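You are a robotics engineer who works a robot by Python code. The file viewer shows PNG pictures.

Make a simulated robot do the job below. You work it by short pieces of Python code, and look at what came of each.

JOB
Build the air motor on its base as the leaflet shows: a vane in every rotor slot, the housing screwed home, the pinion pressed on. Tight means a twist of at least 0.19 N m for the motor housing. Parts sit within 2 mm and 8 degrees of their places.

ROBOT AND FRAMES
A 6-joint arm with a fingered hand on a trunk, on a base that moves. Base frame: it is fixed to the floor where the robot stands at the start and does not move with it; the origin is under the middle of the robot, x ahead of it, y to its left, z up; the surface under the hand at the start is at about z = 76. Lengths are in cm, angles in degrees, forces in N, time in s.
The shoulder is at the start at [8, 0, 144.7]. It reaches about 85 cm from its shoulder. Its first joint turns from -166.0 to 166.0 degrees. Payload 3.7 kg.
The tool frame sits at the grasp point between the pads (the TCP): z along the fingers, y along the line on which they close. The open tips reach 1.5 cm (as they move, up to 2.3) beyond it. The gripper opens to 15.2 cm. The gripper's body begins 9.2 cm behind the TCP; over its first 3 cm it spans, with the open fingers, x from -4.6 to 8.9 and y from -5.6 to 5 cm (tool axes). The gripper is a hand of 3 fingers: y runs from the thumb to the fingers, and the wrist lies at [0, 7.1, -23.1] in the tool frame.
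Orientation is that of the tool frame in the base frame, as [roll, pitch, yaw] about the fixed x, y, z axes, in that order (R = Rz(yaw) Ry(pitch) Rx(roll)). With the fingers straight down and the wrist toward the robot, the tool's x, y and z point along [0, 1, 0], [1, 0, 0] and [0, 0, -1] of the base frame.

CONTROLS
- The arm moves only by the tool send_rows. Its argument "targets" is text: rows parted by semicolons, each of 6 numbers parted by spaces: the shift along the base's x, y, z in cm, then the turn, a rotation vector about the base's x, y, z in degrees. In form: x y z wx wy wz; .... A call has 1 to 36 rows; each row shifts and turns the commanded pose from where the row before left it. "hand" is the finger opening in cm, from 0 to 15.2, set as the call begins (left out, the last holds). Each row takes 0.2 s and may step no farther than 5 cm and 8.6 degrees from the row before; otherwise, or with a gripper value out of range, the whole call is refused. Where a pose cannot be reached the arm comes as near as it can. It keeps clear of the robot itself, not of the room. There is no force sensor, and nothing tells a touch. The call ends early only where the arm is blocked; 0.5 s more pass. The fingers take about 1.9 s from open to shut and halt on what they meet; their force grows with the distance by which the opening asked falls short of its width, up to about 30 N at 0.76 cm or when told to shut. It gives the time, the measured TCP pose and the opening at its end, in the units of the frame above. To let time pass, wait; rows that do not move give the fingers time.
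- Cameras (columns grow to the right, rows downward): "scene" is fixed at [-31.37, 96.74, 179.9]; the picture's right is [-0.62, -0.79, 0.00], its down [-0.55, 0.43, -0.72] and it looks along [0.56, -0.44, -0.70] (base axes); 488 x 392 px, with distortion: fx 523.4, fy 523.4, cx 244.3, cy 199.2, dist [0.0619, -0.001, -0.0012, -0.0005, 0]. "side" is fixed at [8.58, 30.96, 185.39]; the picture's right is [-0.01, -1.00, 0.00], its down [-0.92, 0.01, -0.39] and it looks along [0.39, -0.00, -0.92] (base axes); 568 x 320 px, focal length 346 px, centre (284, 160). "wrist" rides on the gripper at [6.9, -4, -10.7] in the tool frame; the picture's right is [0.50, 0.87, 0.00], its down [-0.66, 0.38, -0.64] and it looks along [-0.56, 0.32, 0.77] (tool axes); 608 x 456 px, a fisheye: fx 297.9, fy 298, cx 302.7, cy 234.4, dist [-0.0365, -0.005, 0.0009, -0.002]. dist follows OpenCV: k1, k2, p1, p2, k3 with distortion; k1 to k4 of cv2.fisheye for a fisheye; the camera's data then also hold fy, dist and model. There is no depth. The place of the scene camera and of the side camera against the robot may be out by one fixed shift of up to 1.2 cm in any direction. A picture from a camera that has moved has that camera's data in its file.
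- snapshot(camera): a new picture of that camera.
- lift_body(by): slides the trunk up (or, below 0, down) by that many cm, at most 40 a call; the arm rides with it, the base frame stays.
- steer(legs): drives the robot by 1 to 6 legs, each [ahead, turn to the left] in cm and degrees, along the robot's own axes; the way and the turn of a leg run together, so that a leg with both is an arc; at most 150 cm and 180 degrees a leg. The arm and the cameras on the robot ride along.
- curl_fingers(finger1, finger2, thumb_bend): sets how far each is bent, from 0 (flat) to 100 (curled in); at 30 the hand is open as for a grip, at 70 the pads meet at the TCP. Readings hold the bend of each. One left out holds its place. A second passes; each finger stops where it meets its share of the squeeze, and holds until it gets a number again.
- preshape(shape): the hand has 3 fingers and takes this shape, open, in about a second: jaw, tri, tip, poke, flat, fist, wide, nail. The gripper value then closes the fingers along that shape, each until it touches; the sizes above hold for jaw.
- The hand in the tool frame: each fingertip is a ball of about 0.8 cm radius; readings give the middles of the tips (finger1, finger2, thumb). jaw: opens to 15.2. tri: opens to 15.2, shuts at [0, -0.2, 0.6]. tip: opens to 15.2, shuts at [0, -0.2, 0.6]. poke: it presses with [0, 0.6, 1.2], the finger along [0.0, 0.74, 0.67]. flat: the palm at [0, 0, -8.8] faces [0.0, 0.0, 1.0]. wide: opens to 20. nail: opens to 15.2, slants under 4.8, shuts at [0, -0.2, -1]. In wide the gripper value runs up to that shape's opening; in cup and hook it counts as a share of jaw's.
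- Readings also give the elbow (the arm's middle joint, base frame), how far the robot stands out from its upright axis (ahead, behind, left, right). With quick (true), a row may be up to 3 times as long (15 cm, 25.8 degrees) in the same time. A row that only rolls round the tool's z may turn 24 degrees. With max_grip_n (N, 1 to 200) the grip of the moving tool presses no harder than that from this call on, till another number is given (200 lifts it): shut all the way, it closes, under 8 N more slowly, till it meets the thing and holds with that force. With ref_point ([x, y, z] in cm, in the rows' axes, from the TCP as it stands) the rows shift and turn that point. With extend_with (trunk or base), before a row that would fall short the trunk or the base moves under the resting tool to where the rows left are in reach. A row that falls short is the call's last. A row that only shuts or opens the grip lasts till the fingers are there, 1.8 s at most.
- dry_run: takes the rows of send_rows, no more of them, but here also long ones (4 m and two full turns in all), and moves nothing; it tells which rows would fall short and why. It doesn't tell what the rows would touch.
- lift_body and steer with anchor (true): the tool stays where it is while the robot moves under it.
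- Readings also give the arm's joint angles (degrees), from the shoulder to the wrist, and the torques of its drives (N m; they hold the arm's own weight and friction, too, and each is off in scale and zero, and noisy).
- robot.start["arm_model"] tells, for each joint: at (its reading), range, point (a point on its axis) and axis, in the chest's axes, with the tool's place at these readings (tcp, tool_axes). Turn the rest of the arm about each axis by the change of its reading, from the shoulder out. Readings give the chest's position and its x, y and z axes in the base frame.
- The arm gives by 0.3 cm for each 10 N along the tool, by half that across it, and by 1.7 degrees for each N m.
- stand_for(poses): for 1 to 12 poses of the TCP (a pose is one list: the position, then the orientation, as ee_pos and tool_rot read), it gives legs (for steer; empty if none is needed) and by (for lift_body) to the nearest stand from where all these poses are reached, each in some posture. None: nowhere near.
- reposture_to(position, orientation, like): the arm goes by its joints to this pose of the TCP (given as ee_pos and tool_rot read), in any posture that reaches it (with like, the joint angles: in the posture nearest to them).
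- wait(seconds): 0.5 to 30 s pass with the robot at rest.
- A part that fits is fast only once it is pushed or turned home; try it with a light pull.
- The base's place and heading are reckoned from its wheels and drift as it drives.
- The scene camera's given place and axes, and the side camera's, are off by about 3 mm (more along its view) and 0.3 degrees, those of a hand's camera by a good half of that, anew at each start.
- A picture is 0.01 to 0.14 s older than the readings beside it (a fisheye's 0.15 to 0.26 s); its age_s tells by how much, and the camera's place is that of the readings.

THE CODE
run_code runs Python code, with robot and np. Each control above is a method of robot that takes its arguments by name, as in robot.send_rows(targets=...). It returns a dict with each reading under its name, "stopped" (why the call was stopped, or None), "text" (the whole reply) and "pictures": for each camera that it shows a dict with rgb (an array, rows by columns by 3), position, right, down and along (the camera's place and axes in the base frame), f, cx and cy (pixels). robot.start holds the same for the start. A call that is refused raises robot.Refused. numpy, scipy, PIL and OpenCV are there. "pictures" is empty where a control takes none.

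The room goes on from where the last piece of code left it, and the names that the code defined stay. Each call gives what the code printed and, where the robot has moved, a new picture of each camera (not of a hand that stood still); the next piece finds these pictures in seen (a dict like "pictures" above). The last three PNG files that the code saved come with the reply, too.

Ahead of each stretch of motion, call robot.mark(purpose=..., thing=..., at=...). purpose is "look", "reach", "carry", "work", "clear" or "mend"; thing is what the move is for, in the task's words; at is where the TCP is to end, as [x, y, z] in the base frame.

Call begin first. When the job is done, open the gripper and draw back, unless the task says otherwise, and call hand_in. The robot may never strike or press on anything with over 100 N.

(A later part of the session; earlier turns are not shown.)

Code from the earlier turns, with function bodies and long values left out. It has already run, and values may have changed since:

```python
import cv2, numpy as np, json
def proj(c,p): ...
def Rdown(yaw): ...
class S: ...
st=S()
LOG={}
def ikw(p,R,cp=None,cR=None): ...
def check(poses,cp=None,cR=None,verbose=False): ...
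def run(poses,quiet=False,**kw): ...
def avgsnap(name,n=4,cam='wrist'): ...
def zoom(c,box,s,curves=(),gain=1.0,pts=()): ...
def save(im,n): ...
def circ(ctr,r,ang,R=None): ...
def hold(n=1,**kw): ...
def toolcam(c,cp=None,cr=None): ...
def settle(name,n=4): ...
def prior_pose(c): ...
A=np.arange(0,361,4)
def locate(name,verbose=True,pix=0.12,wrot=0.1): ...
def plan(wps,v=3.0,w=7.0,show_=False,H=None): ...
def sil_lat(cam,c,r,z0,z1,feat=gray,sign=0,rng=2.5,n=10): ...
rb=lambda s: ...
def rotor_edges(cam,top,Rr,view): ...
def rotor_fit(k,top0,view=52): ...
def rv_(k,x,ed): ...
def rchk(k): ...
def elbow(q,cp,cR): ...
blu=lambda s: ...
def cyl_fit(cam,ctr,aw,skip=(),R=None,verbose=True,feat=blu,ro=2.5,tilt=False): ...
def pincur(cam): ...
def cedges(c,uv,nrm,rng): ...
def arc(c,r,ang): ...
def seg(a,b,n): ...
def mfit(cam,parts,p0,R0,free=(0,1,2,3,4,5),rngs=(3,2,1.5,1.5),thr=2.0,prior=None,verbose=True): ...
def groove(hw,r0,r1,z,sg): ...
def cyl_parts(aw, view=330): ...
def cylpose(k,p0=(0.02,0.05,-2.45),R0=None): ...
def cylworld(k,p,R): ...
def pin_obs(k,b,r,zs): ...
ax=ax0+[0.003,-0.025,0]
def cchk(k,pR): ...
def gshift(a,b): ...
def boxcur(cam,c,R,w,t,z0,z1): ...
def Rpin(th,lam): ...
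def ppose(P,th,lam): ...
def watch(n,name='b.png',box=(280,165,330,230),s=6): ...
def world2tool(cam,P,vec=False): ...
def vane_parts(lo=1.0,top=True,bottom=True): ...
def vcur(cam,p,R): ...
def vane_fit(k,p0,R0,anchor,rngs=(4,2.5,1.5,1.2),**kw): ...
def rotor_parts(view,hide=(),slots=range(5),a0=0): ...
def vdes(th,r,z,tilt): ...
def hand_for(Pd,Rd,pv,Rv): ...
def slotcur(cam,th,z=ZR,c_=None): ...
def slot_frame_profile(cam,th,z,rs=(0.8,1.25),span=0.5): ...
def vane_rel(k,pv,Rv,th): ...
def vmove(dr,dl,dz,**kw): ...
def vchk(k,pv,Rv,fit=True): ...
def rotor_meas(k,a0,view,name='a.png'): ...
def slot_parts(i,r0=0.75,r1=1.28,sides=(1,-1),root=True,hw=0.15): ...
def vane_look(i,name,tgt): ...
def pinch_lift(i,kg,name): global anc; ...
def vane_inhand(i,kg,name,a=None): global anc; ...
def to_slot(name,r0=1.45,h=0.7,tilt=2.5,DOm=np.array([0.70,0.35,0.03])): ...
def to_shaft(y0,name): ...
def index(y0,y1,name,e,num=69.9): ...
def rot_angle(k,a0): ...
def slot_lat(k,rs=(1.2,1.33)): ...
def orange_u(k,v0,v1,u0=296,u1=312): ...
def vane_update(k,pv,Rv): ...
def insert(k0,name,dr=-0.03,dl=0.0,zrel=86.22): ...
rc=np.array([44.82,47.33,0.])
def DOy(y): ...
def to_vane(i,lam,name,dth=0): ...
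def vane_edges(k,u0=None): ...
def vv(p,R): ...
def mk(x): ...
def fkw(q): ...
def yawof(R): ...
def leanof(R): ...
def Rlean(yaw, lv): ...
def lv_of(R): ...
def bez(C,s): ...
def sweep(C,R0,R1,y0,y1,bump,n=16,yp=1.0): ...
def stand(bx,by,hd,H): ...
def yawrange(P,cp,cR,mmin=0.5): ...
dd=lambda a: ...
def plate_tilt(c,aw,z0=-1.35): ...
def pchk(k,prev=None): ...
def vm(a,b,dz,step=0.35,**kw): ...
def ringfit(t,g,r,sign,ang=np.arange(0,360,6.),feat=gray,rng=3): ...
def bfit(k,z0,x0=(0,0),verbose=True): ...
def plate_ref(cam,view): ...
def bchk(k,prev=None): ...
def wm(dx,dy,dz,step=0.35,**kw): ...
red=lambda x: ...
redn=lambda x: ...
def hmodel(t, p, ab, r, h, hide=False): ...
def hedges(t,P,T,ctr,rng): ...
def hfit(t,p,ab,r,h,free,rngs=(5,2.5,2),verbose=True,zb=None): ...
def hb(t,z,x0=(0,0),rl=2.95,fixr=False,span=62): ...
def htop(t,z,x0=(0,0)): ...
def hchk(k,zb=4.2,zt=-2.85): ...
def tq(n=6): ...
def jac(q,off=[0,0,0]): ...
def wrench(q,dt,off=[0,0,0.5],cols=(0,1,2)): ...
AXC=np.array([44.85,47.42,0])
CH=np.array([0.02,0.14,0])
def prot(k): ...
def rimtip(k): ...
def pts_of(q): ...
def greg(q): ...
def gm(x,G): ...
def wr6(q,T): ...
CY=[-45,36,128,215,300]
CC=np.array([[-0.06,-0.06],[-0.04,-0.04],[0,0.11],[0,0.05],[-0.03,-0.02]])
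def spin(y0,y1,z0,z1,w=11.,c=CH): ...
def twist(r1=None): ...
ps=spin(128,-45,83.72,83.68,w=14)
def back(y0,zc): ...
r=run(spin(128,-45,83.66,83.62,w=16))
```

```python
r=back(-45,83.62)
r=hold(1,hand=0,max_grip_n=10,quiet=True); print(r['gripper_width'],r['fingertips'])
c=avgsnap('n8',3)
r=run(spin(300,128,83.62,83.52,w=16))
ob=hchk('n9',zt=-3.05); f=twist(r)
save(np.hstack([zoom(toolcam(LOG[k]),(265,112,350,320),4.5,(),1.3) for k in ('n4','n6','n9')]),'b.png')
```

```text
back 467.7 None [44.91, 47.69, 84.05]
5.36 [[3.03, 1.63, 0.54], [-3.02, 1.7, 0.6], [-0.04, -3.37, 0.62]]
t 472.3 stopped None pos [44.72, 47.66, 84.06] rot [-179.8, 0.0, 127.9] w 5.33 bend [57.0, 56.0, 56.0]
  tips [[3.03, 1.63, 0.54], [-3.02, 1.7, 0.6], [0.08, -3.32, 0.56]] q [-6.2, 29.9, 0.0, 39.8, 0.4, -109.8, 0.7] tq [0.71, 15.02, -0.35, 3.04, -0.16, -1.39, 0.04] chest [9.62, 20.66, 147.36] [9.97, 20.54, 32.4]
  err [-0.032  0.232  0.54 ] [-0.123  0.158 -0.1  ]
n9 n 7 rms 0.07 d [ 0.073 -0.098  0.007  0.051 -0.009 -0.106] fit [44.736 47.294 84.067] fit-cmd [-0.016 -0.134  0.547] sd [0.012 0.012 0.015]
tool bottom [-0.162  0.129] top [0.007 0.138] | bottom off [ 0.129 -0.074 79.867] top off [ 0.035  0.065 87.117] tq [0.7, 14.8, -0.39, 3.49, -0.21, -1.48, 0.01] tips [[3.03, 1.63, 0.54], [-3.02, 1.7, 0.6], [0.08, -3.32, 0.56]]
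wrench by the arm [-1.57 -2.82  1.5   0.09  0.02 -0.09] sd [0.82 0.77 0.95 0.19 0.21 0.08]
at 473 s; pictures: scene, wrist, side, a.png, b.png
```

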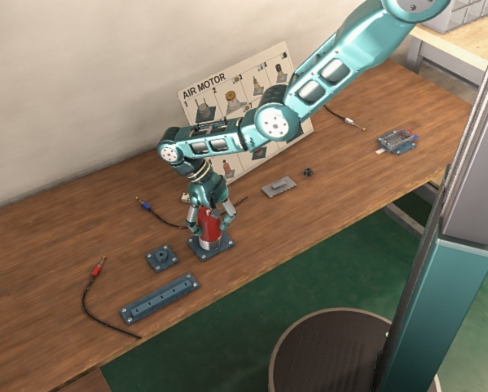

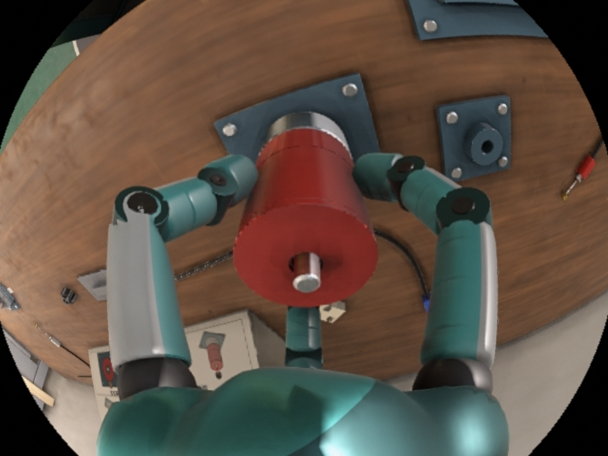

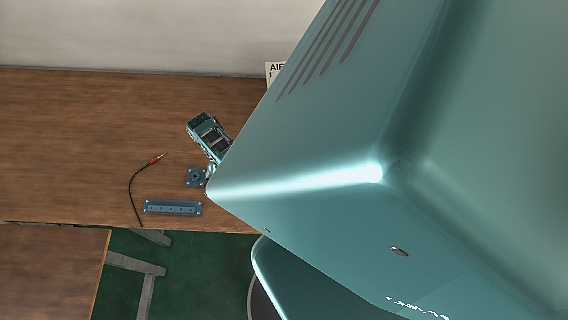

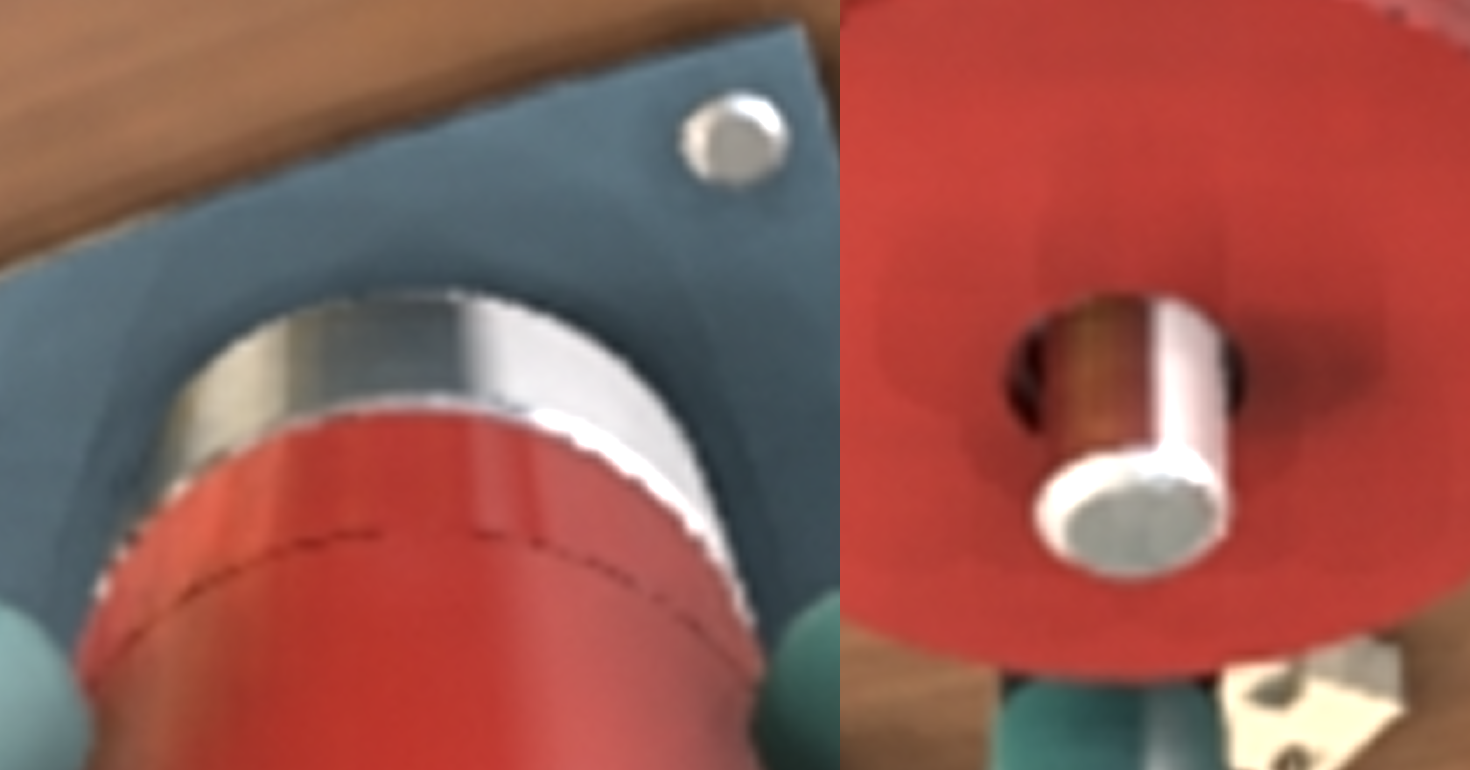

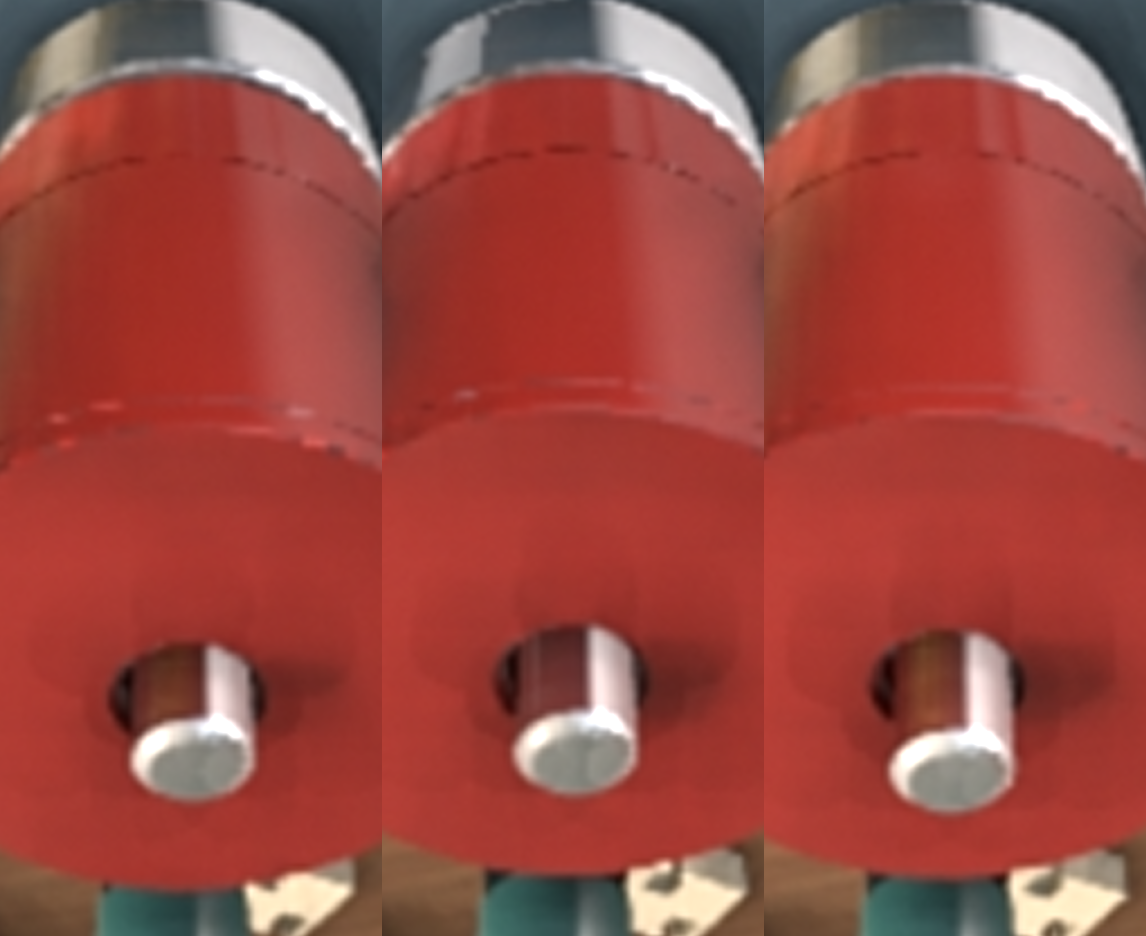

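```python
r=run(spin(128,-45,83.5,83.45,w=16))
ob=hchk('n10',zt=-3.05); f=twist(r)
save(np.hstack([zoom(toolcam(LOG[k]),(265,112,350,320),4.5,(),1.3) for k in ('n5','n7','n10')]),'b.png')
```

```text
t 475.5 stopped None pos [44.95, 47.64, 84.0] rot [179.7, 0.2, -45.1] w 5.3 bend [57.0, 56.0, 56.0]
  tips [[3.03, 1.63, 0.54], [-3.02, 1.7, 0.6], [0.08, -3.32, 0.56]] q [-4.6, 0.6, 0.0, 83.6, 7.5, -45.0, 168.7] tq [-0.59, 6.99, -0.32, 5.54, 0.2, 0.17, 0.07] chest [9.62, 20.63, 147.36] [9.97, 20.54, 32.4]
  err [0.075 0.167 0.55 ] [-0.07   0.354 -0.099]
n10 n 7 rms 0.35 d [ 0.027  0.036  0.018  0.116 -0.03  -0.146] fit [44.861 47.405 83.922] fit-cmd [-0.014 -0.068  0.472] sd [0.012 0.017 0.025]
tool bottom [-0.107  0.153] top [-0.091  0.189] | bottom off [-0.134  0.055 79.723] top off [-0.141  0.015 86.973] tq [-0.06, 6.95, -0.48, 5.58, -0.07, 0.14, -0.13] tips [[3.03, 1.63, 0.54], [-3.02, 1.7, 0.6], [-0.02, -3.34, 0.67]]
wrench by the arm [-3.29 -1.79  2.77 -0.07 -0.18 -0.11] sd [0.96 0.91 1.04 0.2  0.2  0.1 ]
at 476 s; pictures: scene, wrist, side, a.png, b.png
```

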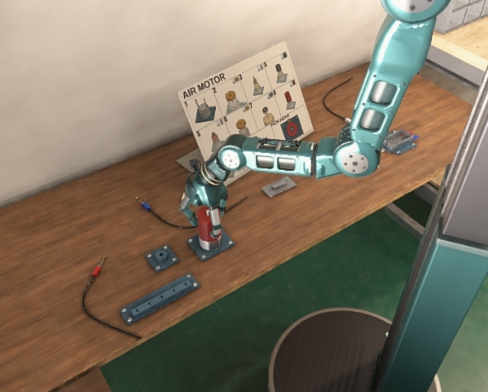

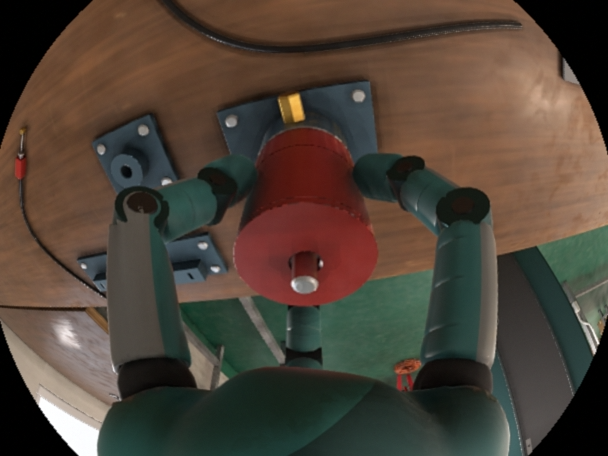

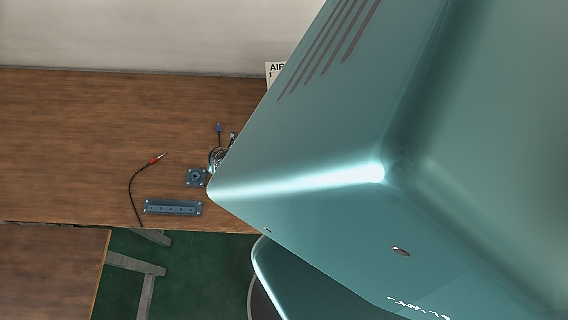

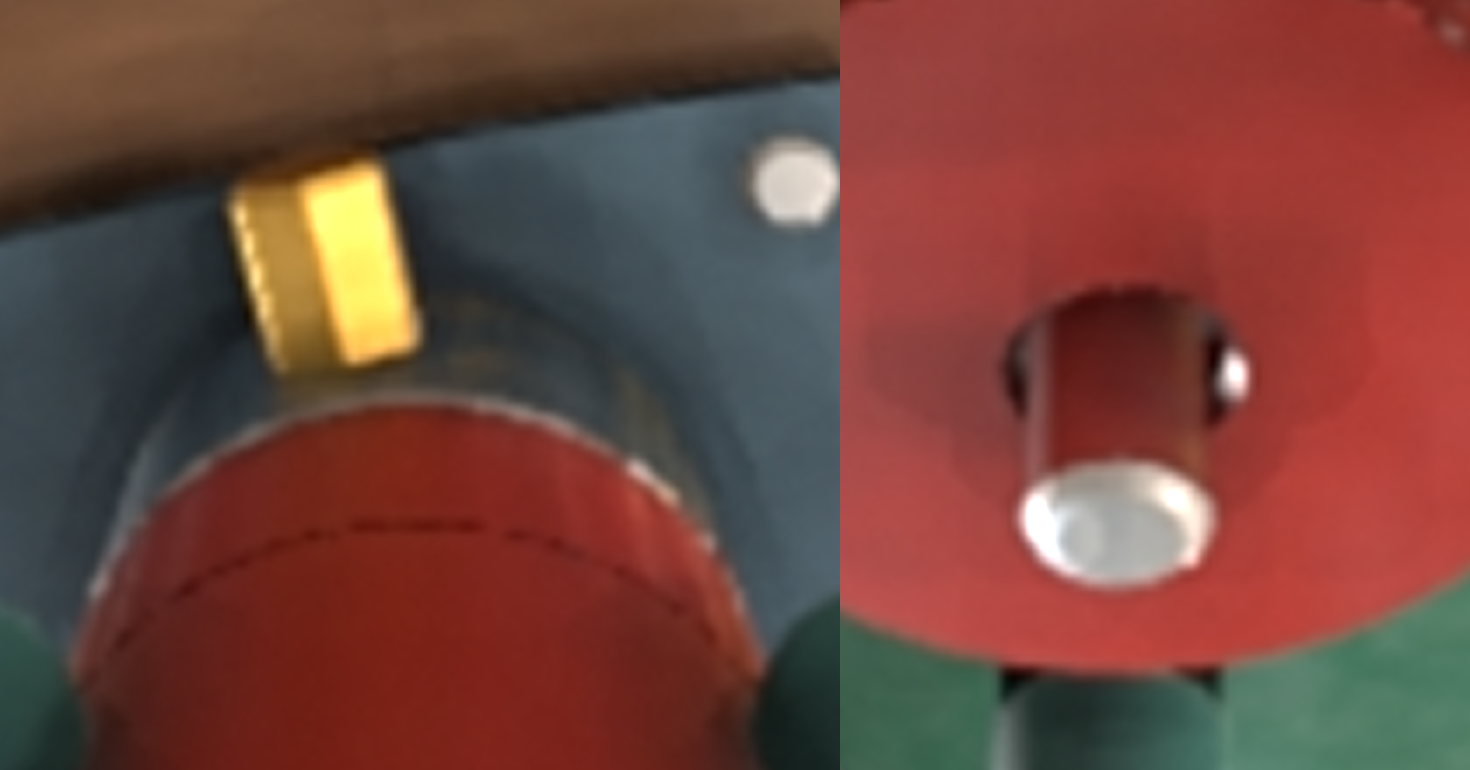

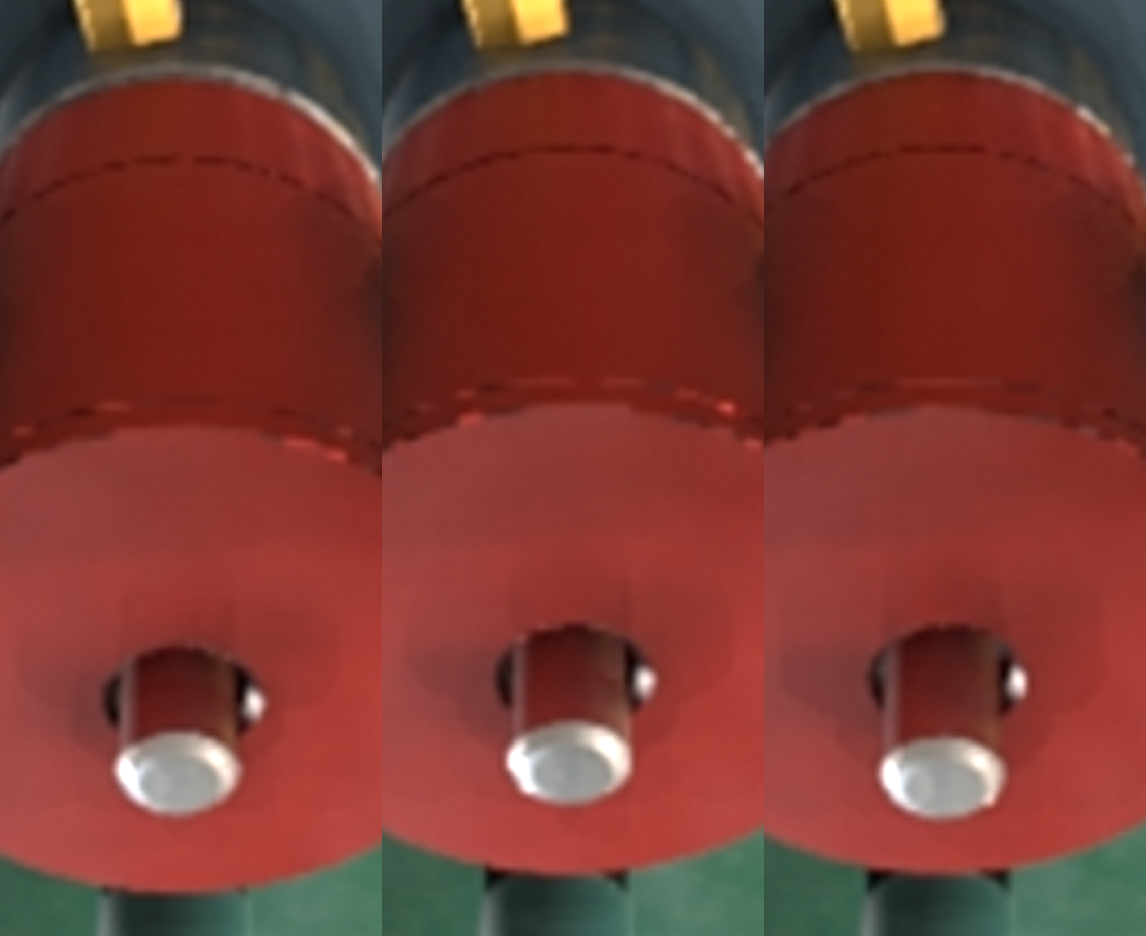

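```python
r=back(-45,83.48)
r=hold(1,hand=0,max_grip_n=10,quiet=True); print(r['gripper_width'],r['fingertips'])
c=avgsnap('n11',3)
r=run(spin(300,128,83.46,83.36,w=15))
ob=hchk('n12',zt=-3.05); f=twist(r)
save(np.hstack([zoom(toolcam(LOG[k]),(265,112,350,320),4.5,(),1.3) for k in ('n6','n9','n12')]),'b.png')
```

```text
back 481.3 None [44.94, 47.76, 84.12]
5.17 [[3.03, 1.8, 0.65], [-3.02, 1.68, 0.64], [0.04, -3.35, 0.6]]
t 485.6 stopped None pos [44.63, 47.55, 83.98] rot [-179.8, -0.2, 128.0] w 5.25 bend [56.0, 56.0, 57.0]
  tips [[2.96, 1.66, 0.58], [-2.99, 1.83, 0.6], [0.04, -3.21, 0.57]] q [-6.1, 30.1, 0.0, 39.1, 0.4, -109.4, 0.3] tq [0.49, 16.35, -0.42, 3.67, 0.08, -0.73, -0.06] chest [9.63, 20.78, 147.24] [9.97, 20.54, 32.4]
  err [-0.122  0.122  0.62 ] [0.034 0.281 0.   ]
n12 n 7 rms 0.16 d [ 0.116 -0.14   0.06   0.002  0.027 -0.063] fit [44.723 47.202 83.988] fit-cmd [-0.029 -0.226  0.628] sd [0.012 0.012 0.016]
tool bottom [-0.134  0.178] top [0.08  0.191] | bottom off [ 0.115 -0.096 79.787] top off [ 0.035  0.053 87.038] tq [0.29, 15.56, -0.34, 4.08, -0.07, -0.69, -0.12] tips [[2.96, 1.66, 0.58], [-2.99, 1.83, 0.6], [0.04, -3.21, 0.57]]
wrench by the arm [ 0.06 -0.55 -0.47  0.11  0.01 -0.05] sd [0.82 0.77 0.95 0.19 0.21 0.08]
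at 486 s; pictures: scene, wrist, side, a.png, b.png
```

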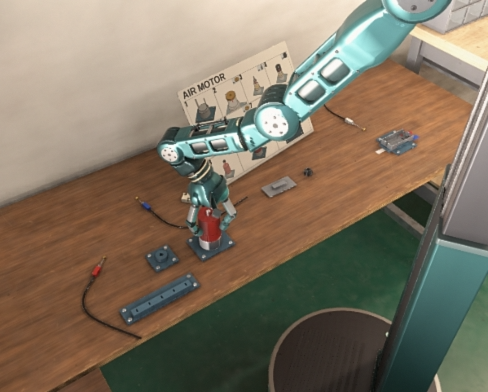

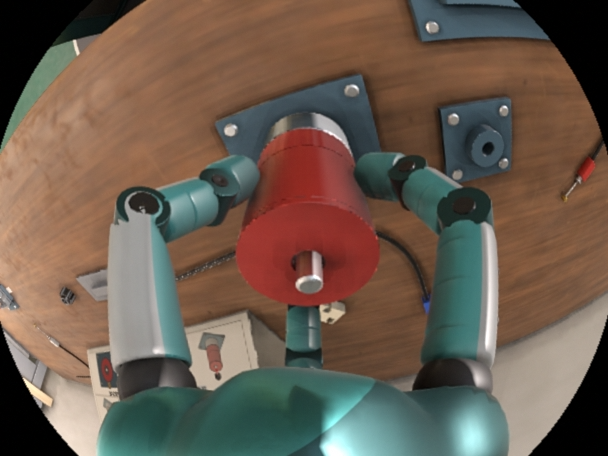

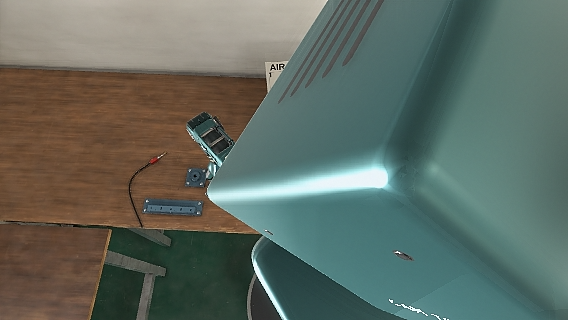

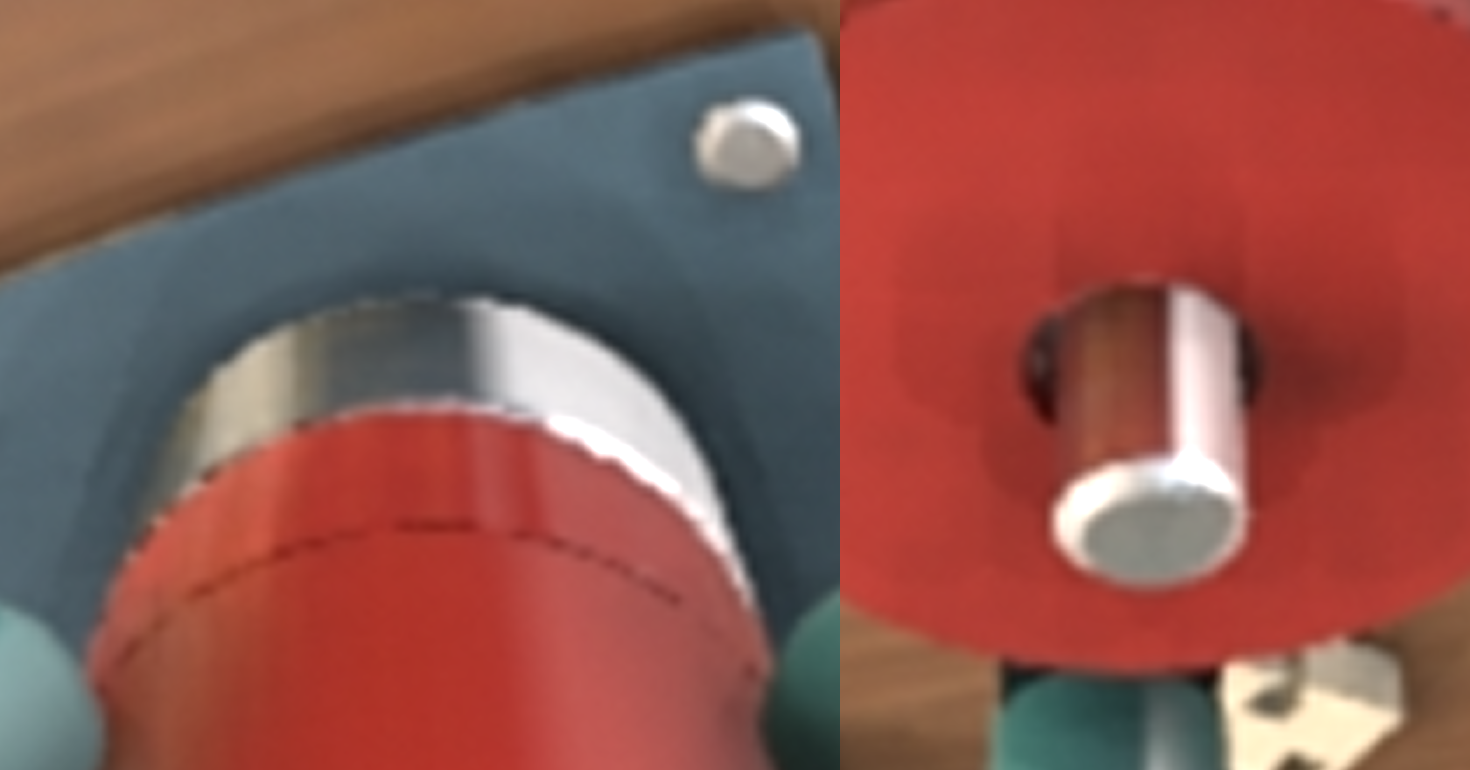

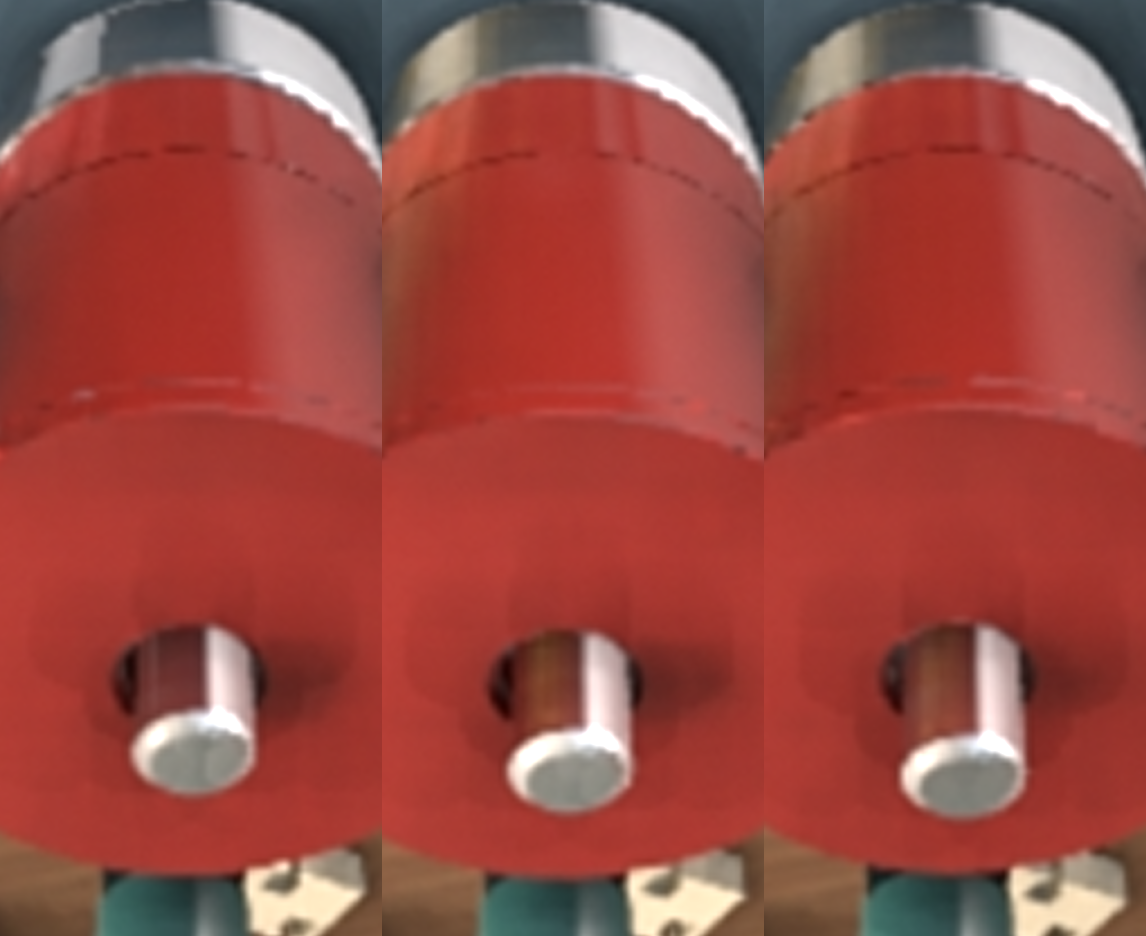

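```python
r=run(spin(128,-45,83.36,83.33,w=14))
ob=hchk('n13',zt=-3.05); f=twist(r)
save(np.hstack([zoom(toolcam(LOG[k]),(265,112,350,320),4.5,(),1.3) for k in ('n7','n10','n13')]),'b.png')
```

```text
t 489.3 stopped None pos [44.89, 47.75, 84.0] rot [-179.7, 0.0, -44.1] w 5.25 bend [56.0, 57.0, 56.0]
  tips [[3.04, 1.83, 0.57], [-2.83, 1.78, 0.6], [0.0, -3.32, 0.52]] q [-4.6, 0.3, 0.0, 83.7, 8.3, -44.4, 167.2] tq [0.89, 7.16, -0.3, 5.08, -0.59, 0.34, 0.06] chest [9.64, 20.81, 147.29] [9.97, 20.54, 32.4]
  err [0.015 0.277 0.67 ] [ 0.214 -0.21   0.9  ]
n13 n 7 rms 0.23 d [ 0.052  0.015 -0.065  0.089  0.088 -0.074] fit [44.799 47.462 83.885] fit-cmd [-0.076 -0.011  0.555] sd [0.011 0.014 0.021]
tool bottom [0.014 0.099] top [-0.034  0.175] | bottom off [-0.057  0.078 79.684] top off [-0.162  0.03  86.934] tq [1.62, 7.15, -0.37, 4.84, -0.5, 0.31, -0.01] tips [[2.93, 1.68, 0.63], [-2.83, 1.78, 0.6], [0.0, -3.32, 0.52]]
wrench by the arm [-0.06 -3.   -0.39 -0.1  -0.04 -0.51] sd [0.96 0.91 1.05 0.2  0.2  0.1 ]
at 490 s; pictures: scene, wrist, side, a.png, b.png
```

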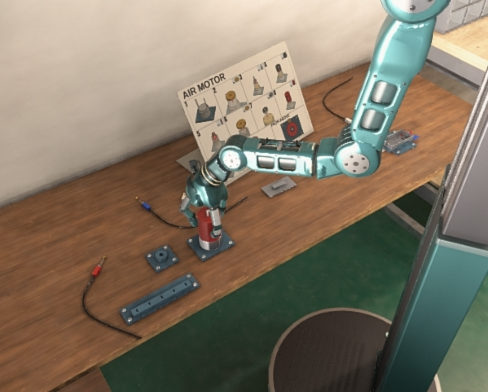

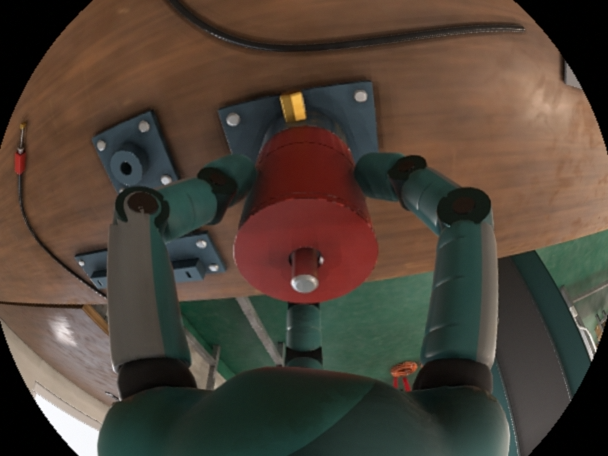

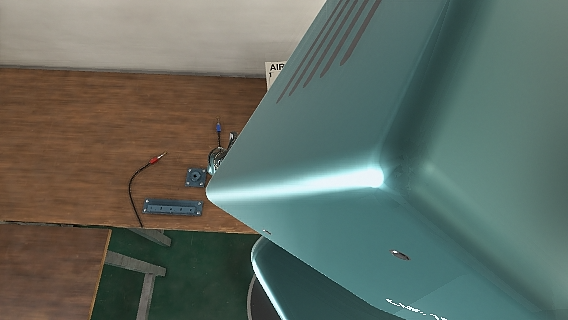

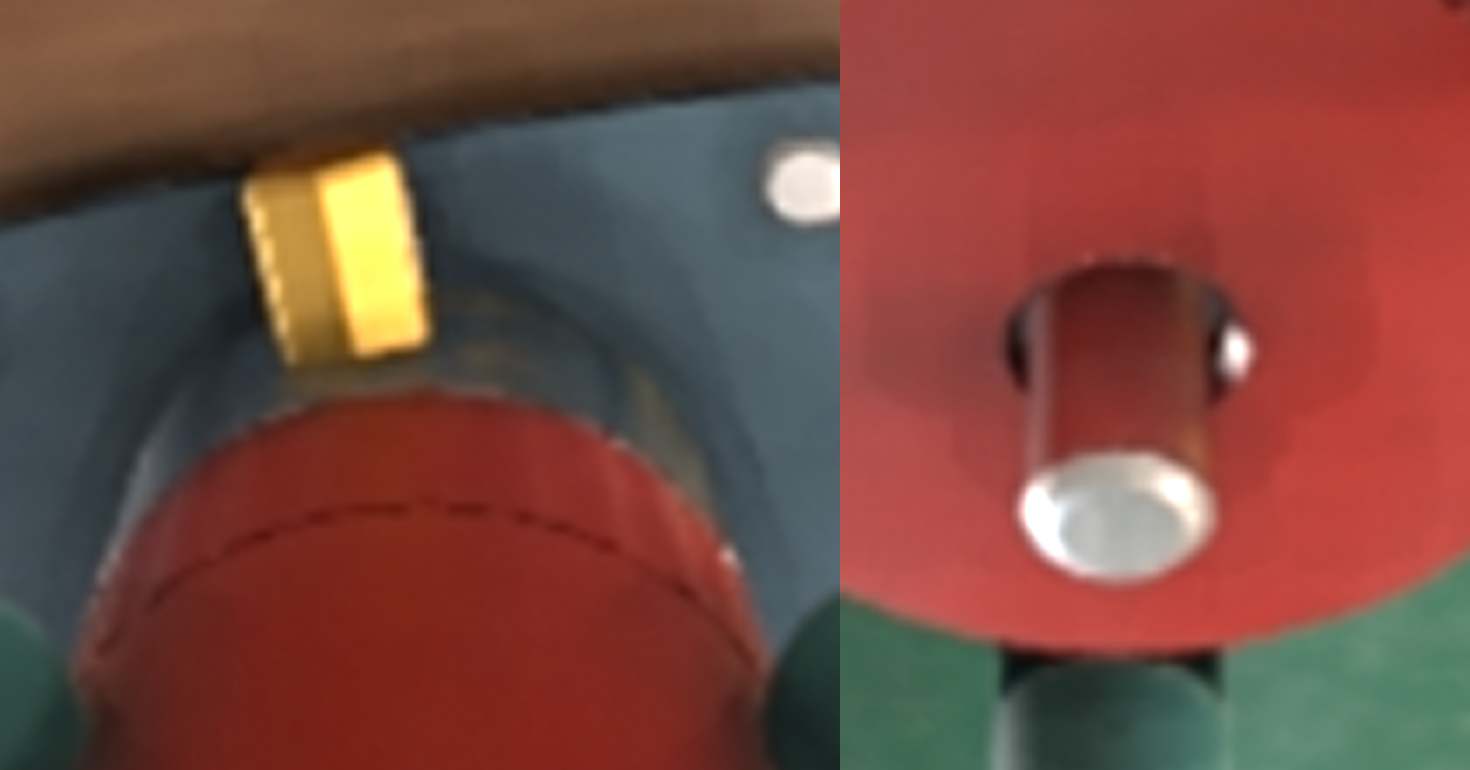

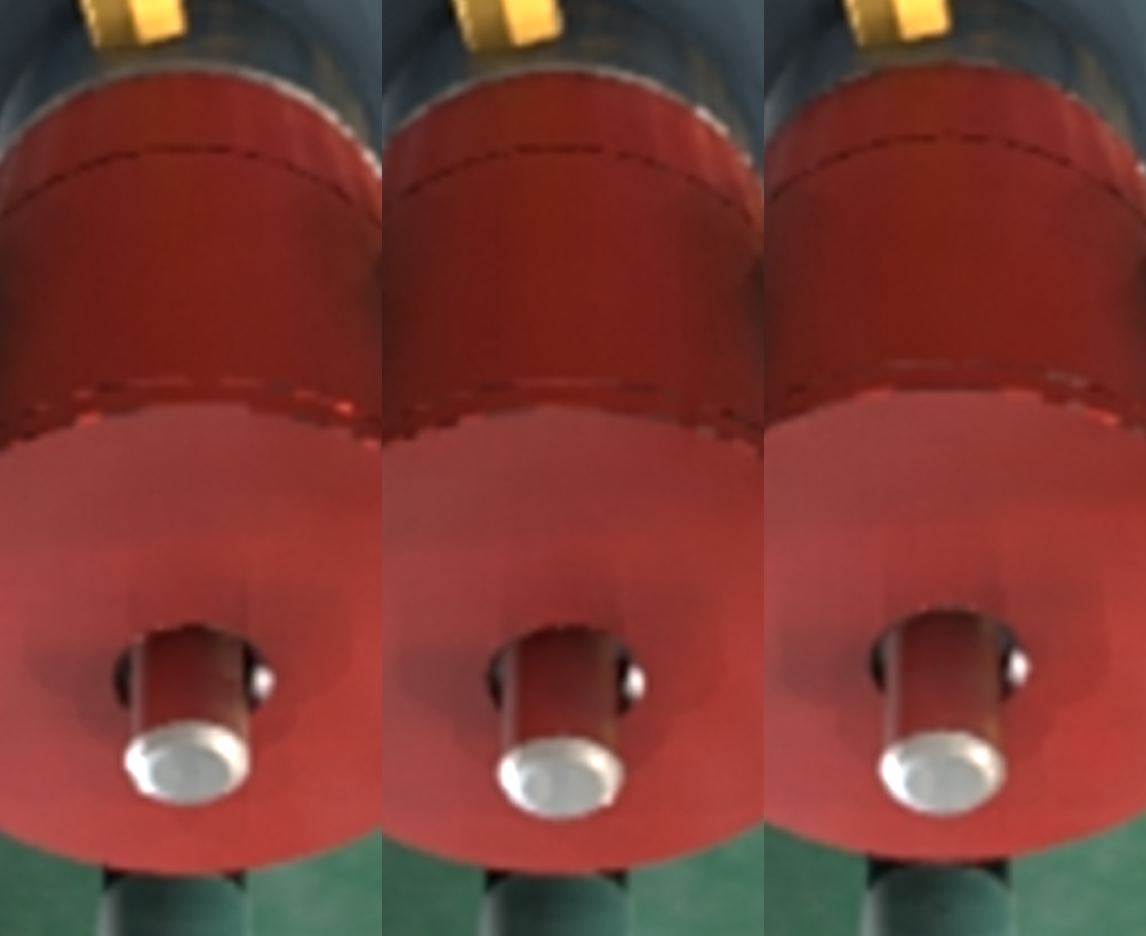

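```python
ims=[]
def rotz(im,k): return np.ascontiguousarray(np.rot90(im,k))
a=rotz(zoom(LOG['q2'],(325,250,405,320),9,(),1.2),2)
b=rotz(zoom(LOG['q2'],(240,243,310,313),9,(),1.2),2)
save(np.hstack([a,b]),'a.png')
a=rotz(zoom(LOG['leaf'],(345,70,465,150),7,(),1.2),2); b=rotz(zoom(LOG['leaf'],(270,0,380,80),7,(),1.2),2)
save(np.hstack([a,b]),'b.png')
save(np.hstack([zoom(LOG['q10'],(355,272,415,332),9,(),1.8),zoom(LOG['q6'],(326,316,386,376),9,(),1.8),zoom(LOG['m3_'],(190,232,250,292),9,(),2.2)]),'c.png')
```

```text
at 490 s; pictures: a.png, b.png, c.png
```

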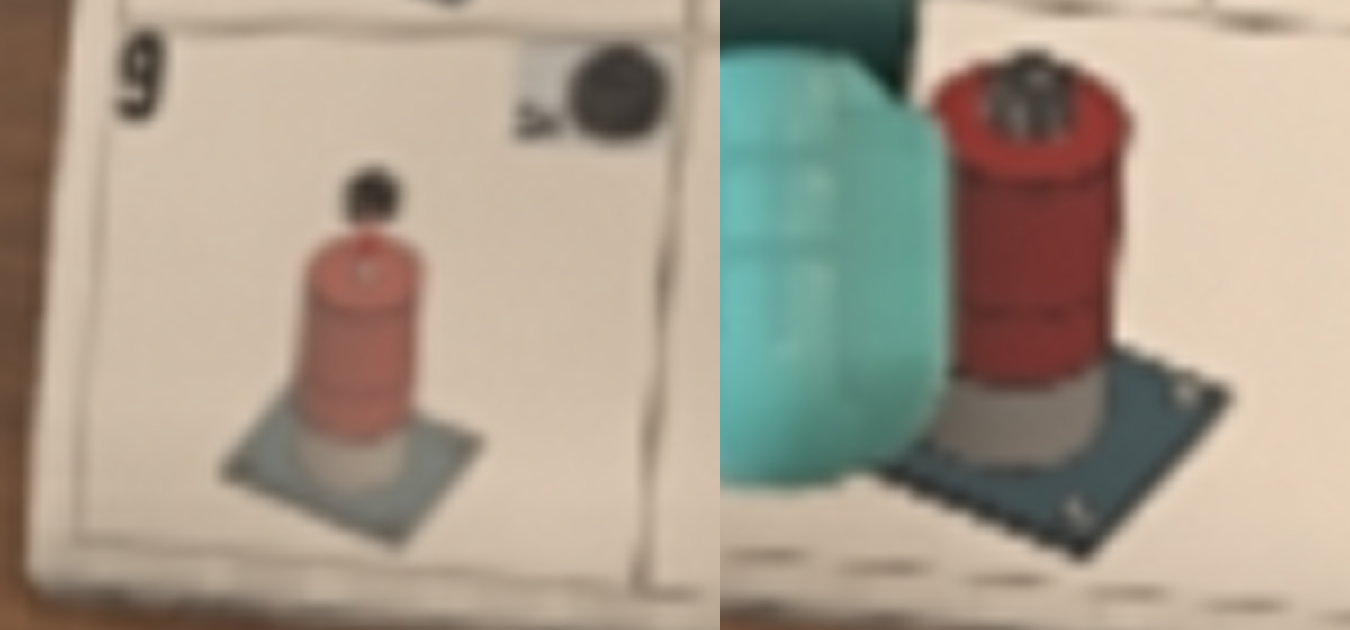

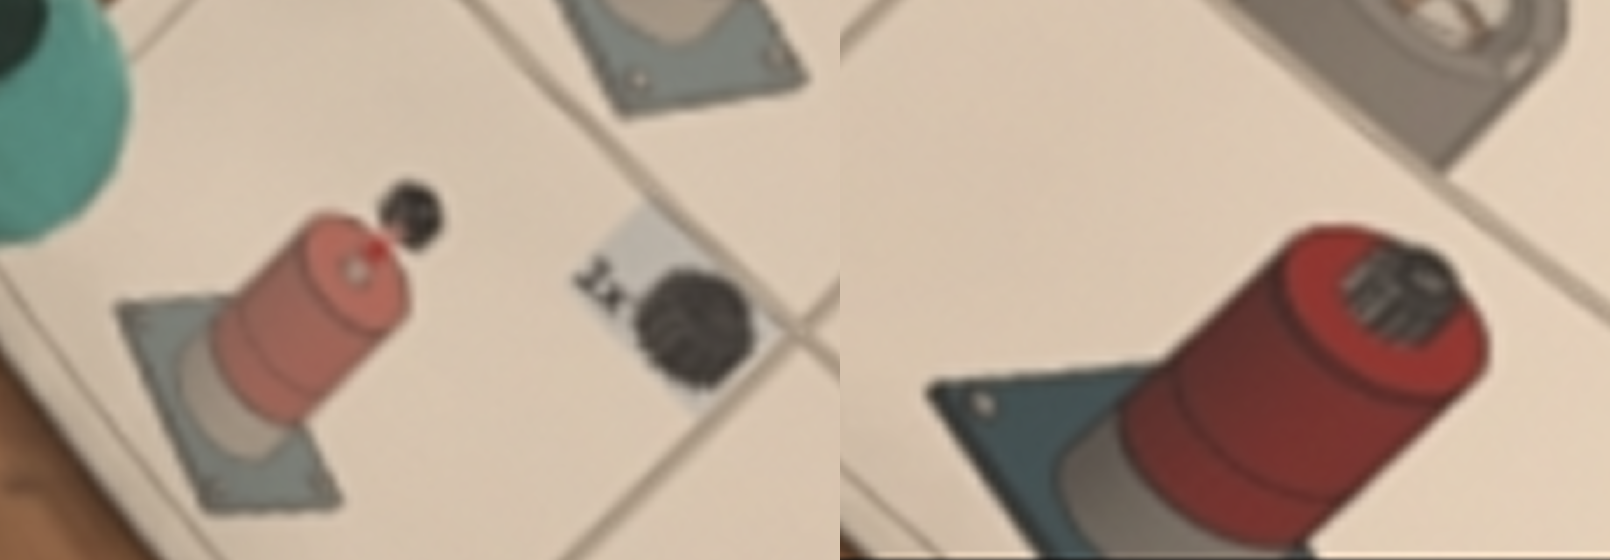

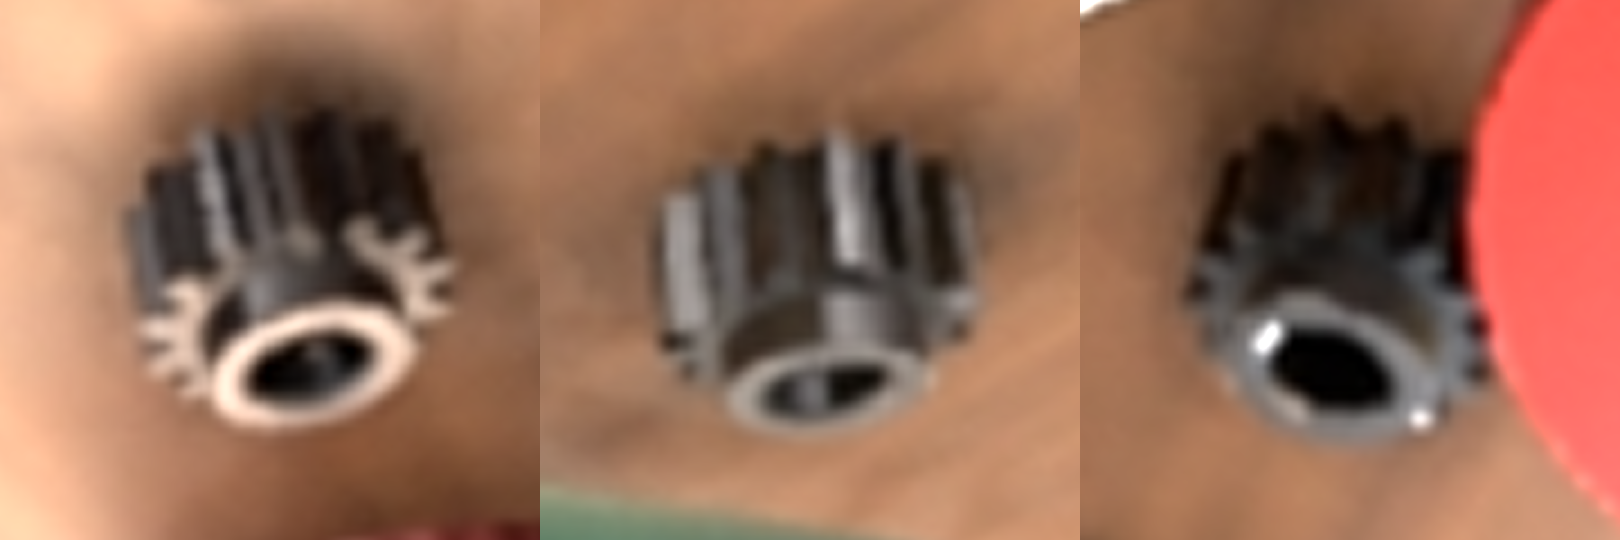

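```python
robot.mark(purpose='clear',thing='motor housing',at=[44.8,47.4,90.3])
p0=st.p.copy(); Rr=Rdown(-43)
ps=[(p0,st.R),(p0+[0,0,0.4],Rr),(p0+[0,0,1.8],Rr),(p0+[0,0,3.8],Rdown(-42)),(p0+[0,0,5.8],Rdown(-41)),(p0+[0,0,6.8],Rdown(-41))]
print(check(ps))
r=run(ps,hand=7.0)
c=settle('p0'); cam=locate('p0')
u=proj(cam,rc+[0,0,84]); save(zoom(cam,(int(u[0])-65,int(u[1])-70,int(u[0])+65,int(u[1])+75),6,[proj(cam,circ(ax+[0,0,86.8],2.8,A))],1.3),'a.png')
gh,rh=ringfit(cam,ax+[0,0,86.8],2.8,-1,ang=np.arange(90,230,4.),feat=redn); print(gh-ax,rh)
robot.mark(purpose='reach',thing='pinion',at=[49.7,8.8,77.6])
p0=st.p.copy(); PPn=np.array([49.6,8.7,80.0]); Rp=Rdown(-85)
wps=sweep([p0,p0+[1,-12,0.5],[49.3,13,86],PPn+[0,0,1.0]],st.R,Rp,-41,-85,[0,0],n=12)
ps=plan(wps,v=4.0,w=8)+[(PPn+[0,0,0.35],Rp),(PPn,Rp)]
print(check(ps),ikw(PPn-[0,0,2.7],Rp))
assert check(ps)>1
r=run(ps,hand=4.0)
c=settle('p1'); t=toolcam(c); print(prior_pose(c)[0])
save(zoom(t,(268,145,338,220),11,(),2.0),'b.png')
```

```text
4.235465880168704
t 492.8 stopped None pos [45.0, 47.59, 90.69] rot [179.9, -0.3, -41.1] w 7.01 bend [52.0, 52.0, 52.0]
  tips [[3.71, 2.16, 0.63], [-3.63, 2.23, 0.69], [-0.01, -4.45, 0.64]] q [-3.9, -0.5, 0.0, 99.2, 9.3, -59.9, 165.3] tq [-0.23, 9.17, -0.34, 5.43, 0.07, 0.64, -0.05] chest [9.63, 20.69, 147.39] [9.97, 20.54, 32.4]
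  err [0.125 0.117 0.56 ] [-0.272 -0.161 -0.1  ]
p0 n 7 rms 0.23 d [-0.028 -0.019 -0.125 -0.023  0.009 -0.103] fit [44.891 47.359 90.524] fit-cmd [ 0.017 -0.114  0.394] sd [0.022 0.023 0.029]
[-0.043  0.007 86.8  ] 2.7772760488743824
rows 12 min margin 8.0 at 0 max joint step 8.5 last q [ 65.151   5.183   0.     70.942  32.366 -47.41  126.062]
7.994943796893665 [ 65.151   8.759   0.     57.228  38.639 -39.137 117.475]
t 496.7 stopped None pos [49.65, 9.03, 80.49] rot [-179.8, 0.0, -84.9] w 3.98 bend [60.0, 60.0, 59.0]
  tips [[2.33, 1.43, 0.59], [-2.4, 1.42, 0.64], [-0.02, -2.81, 0.64]] q [64.7, 5.1, 0.0, 70.1, 32.9, -46.4, 125.5] tq [0.05, 9.24, -0.37, 5.33, 0.44, 0.33, -0.09] chest [9.64, 20.66, 147.39] [9.97, 20.54, 32.4]
  err [0.05 0.33 0.49] [ 0.018 -0.199  0.1  ]
[49.628  9.046 80.488]
at 497 s; pictures: scene, wrist, side, a.png, b.png
```

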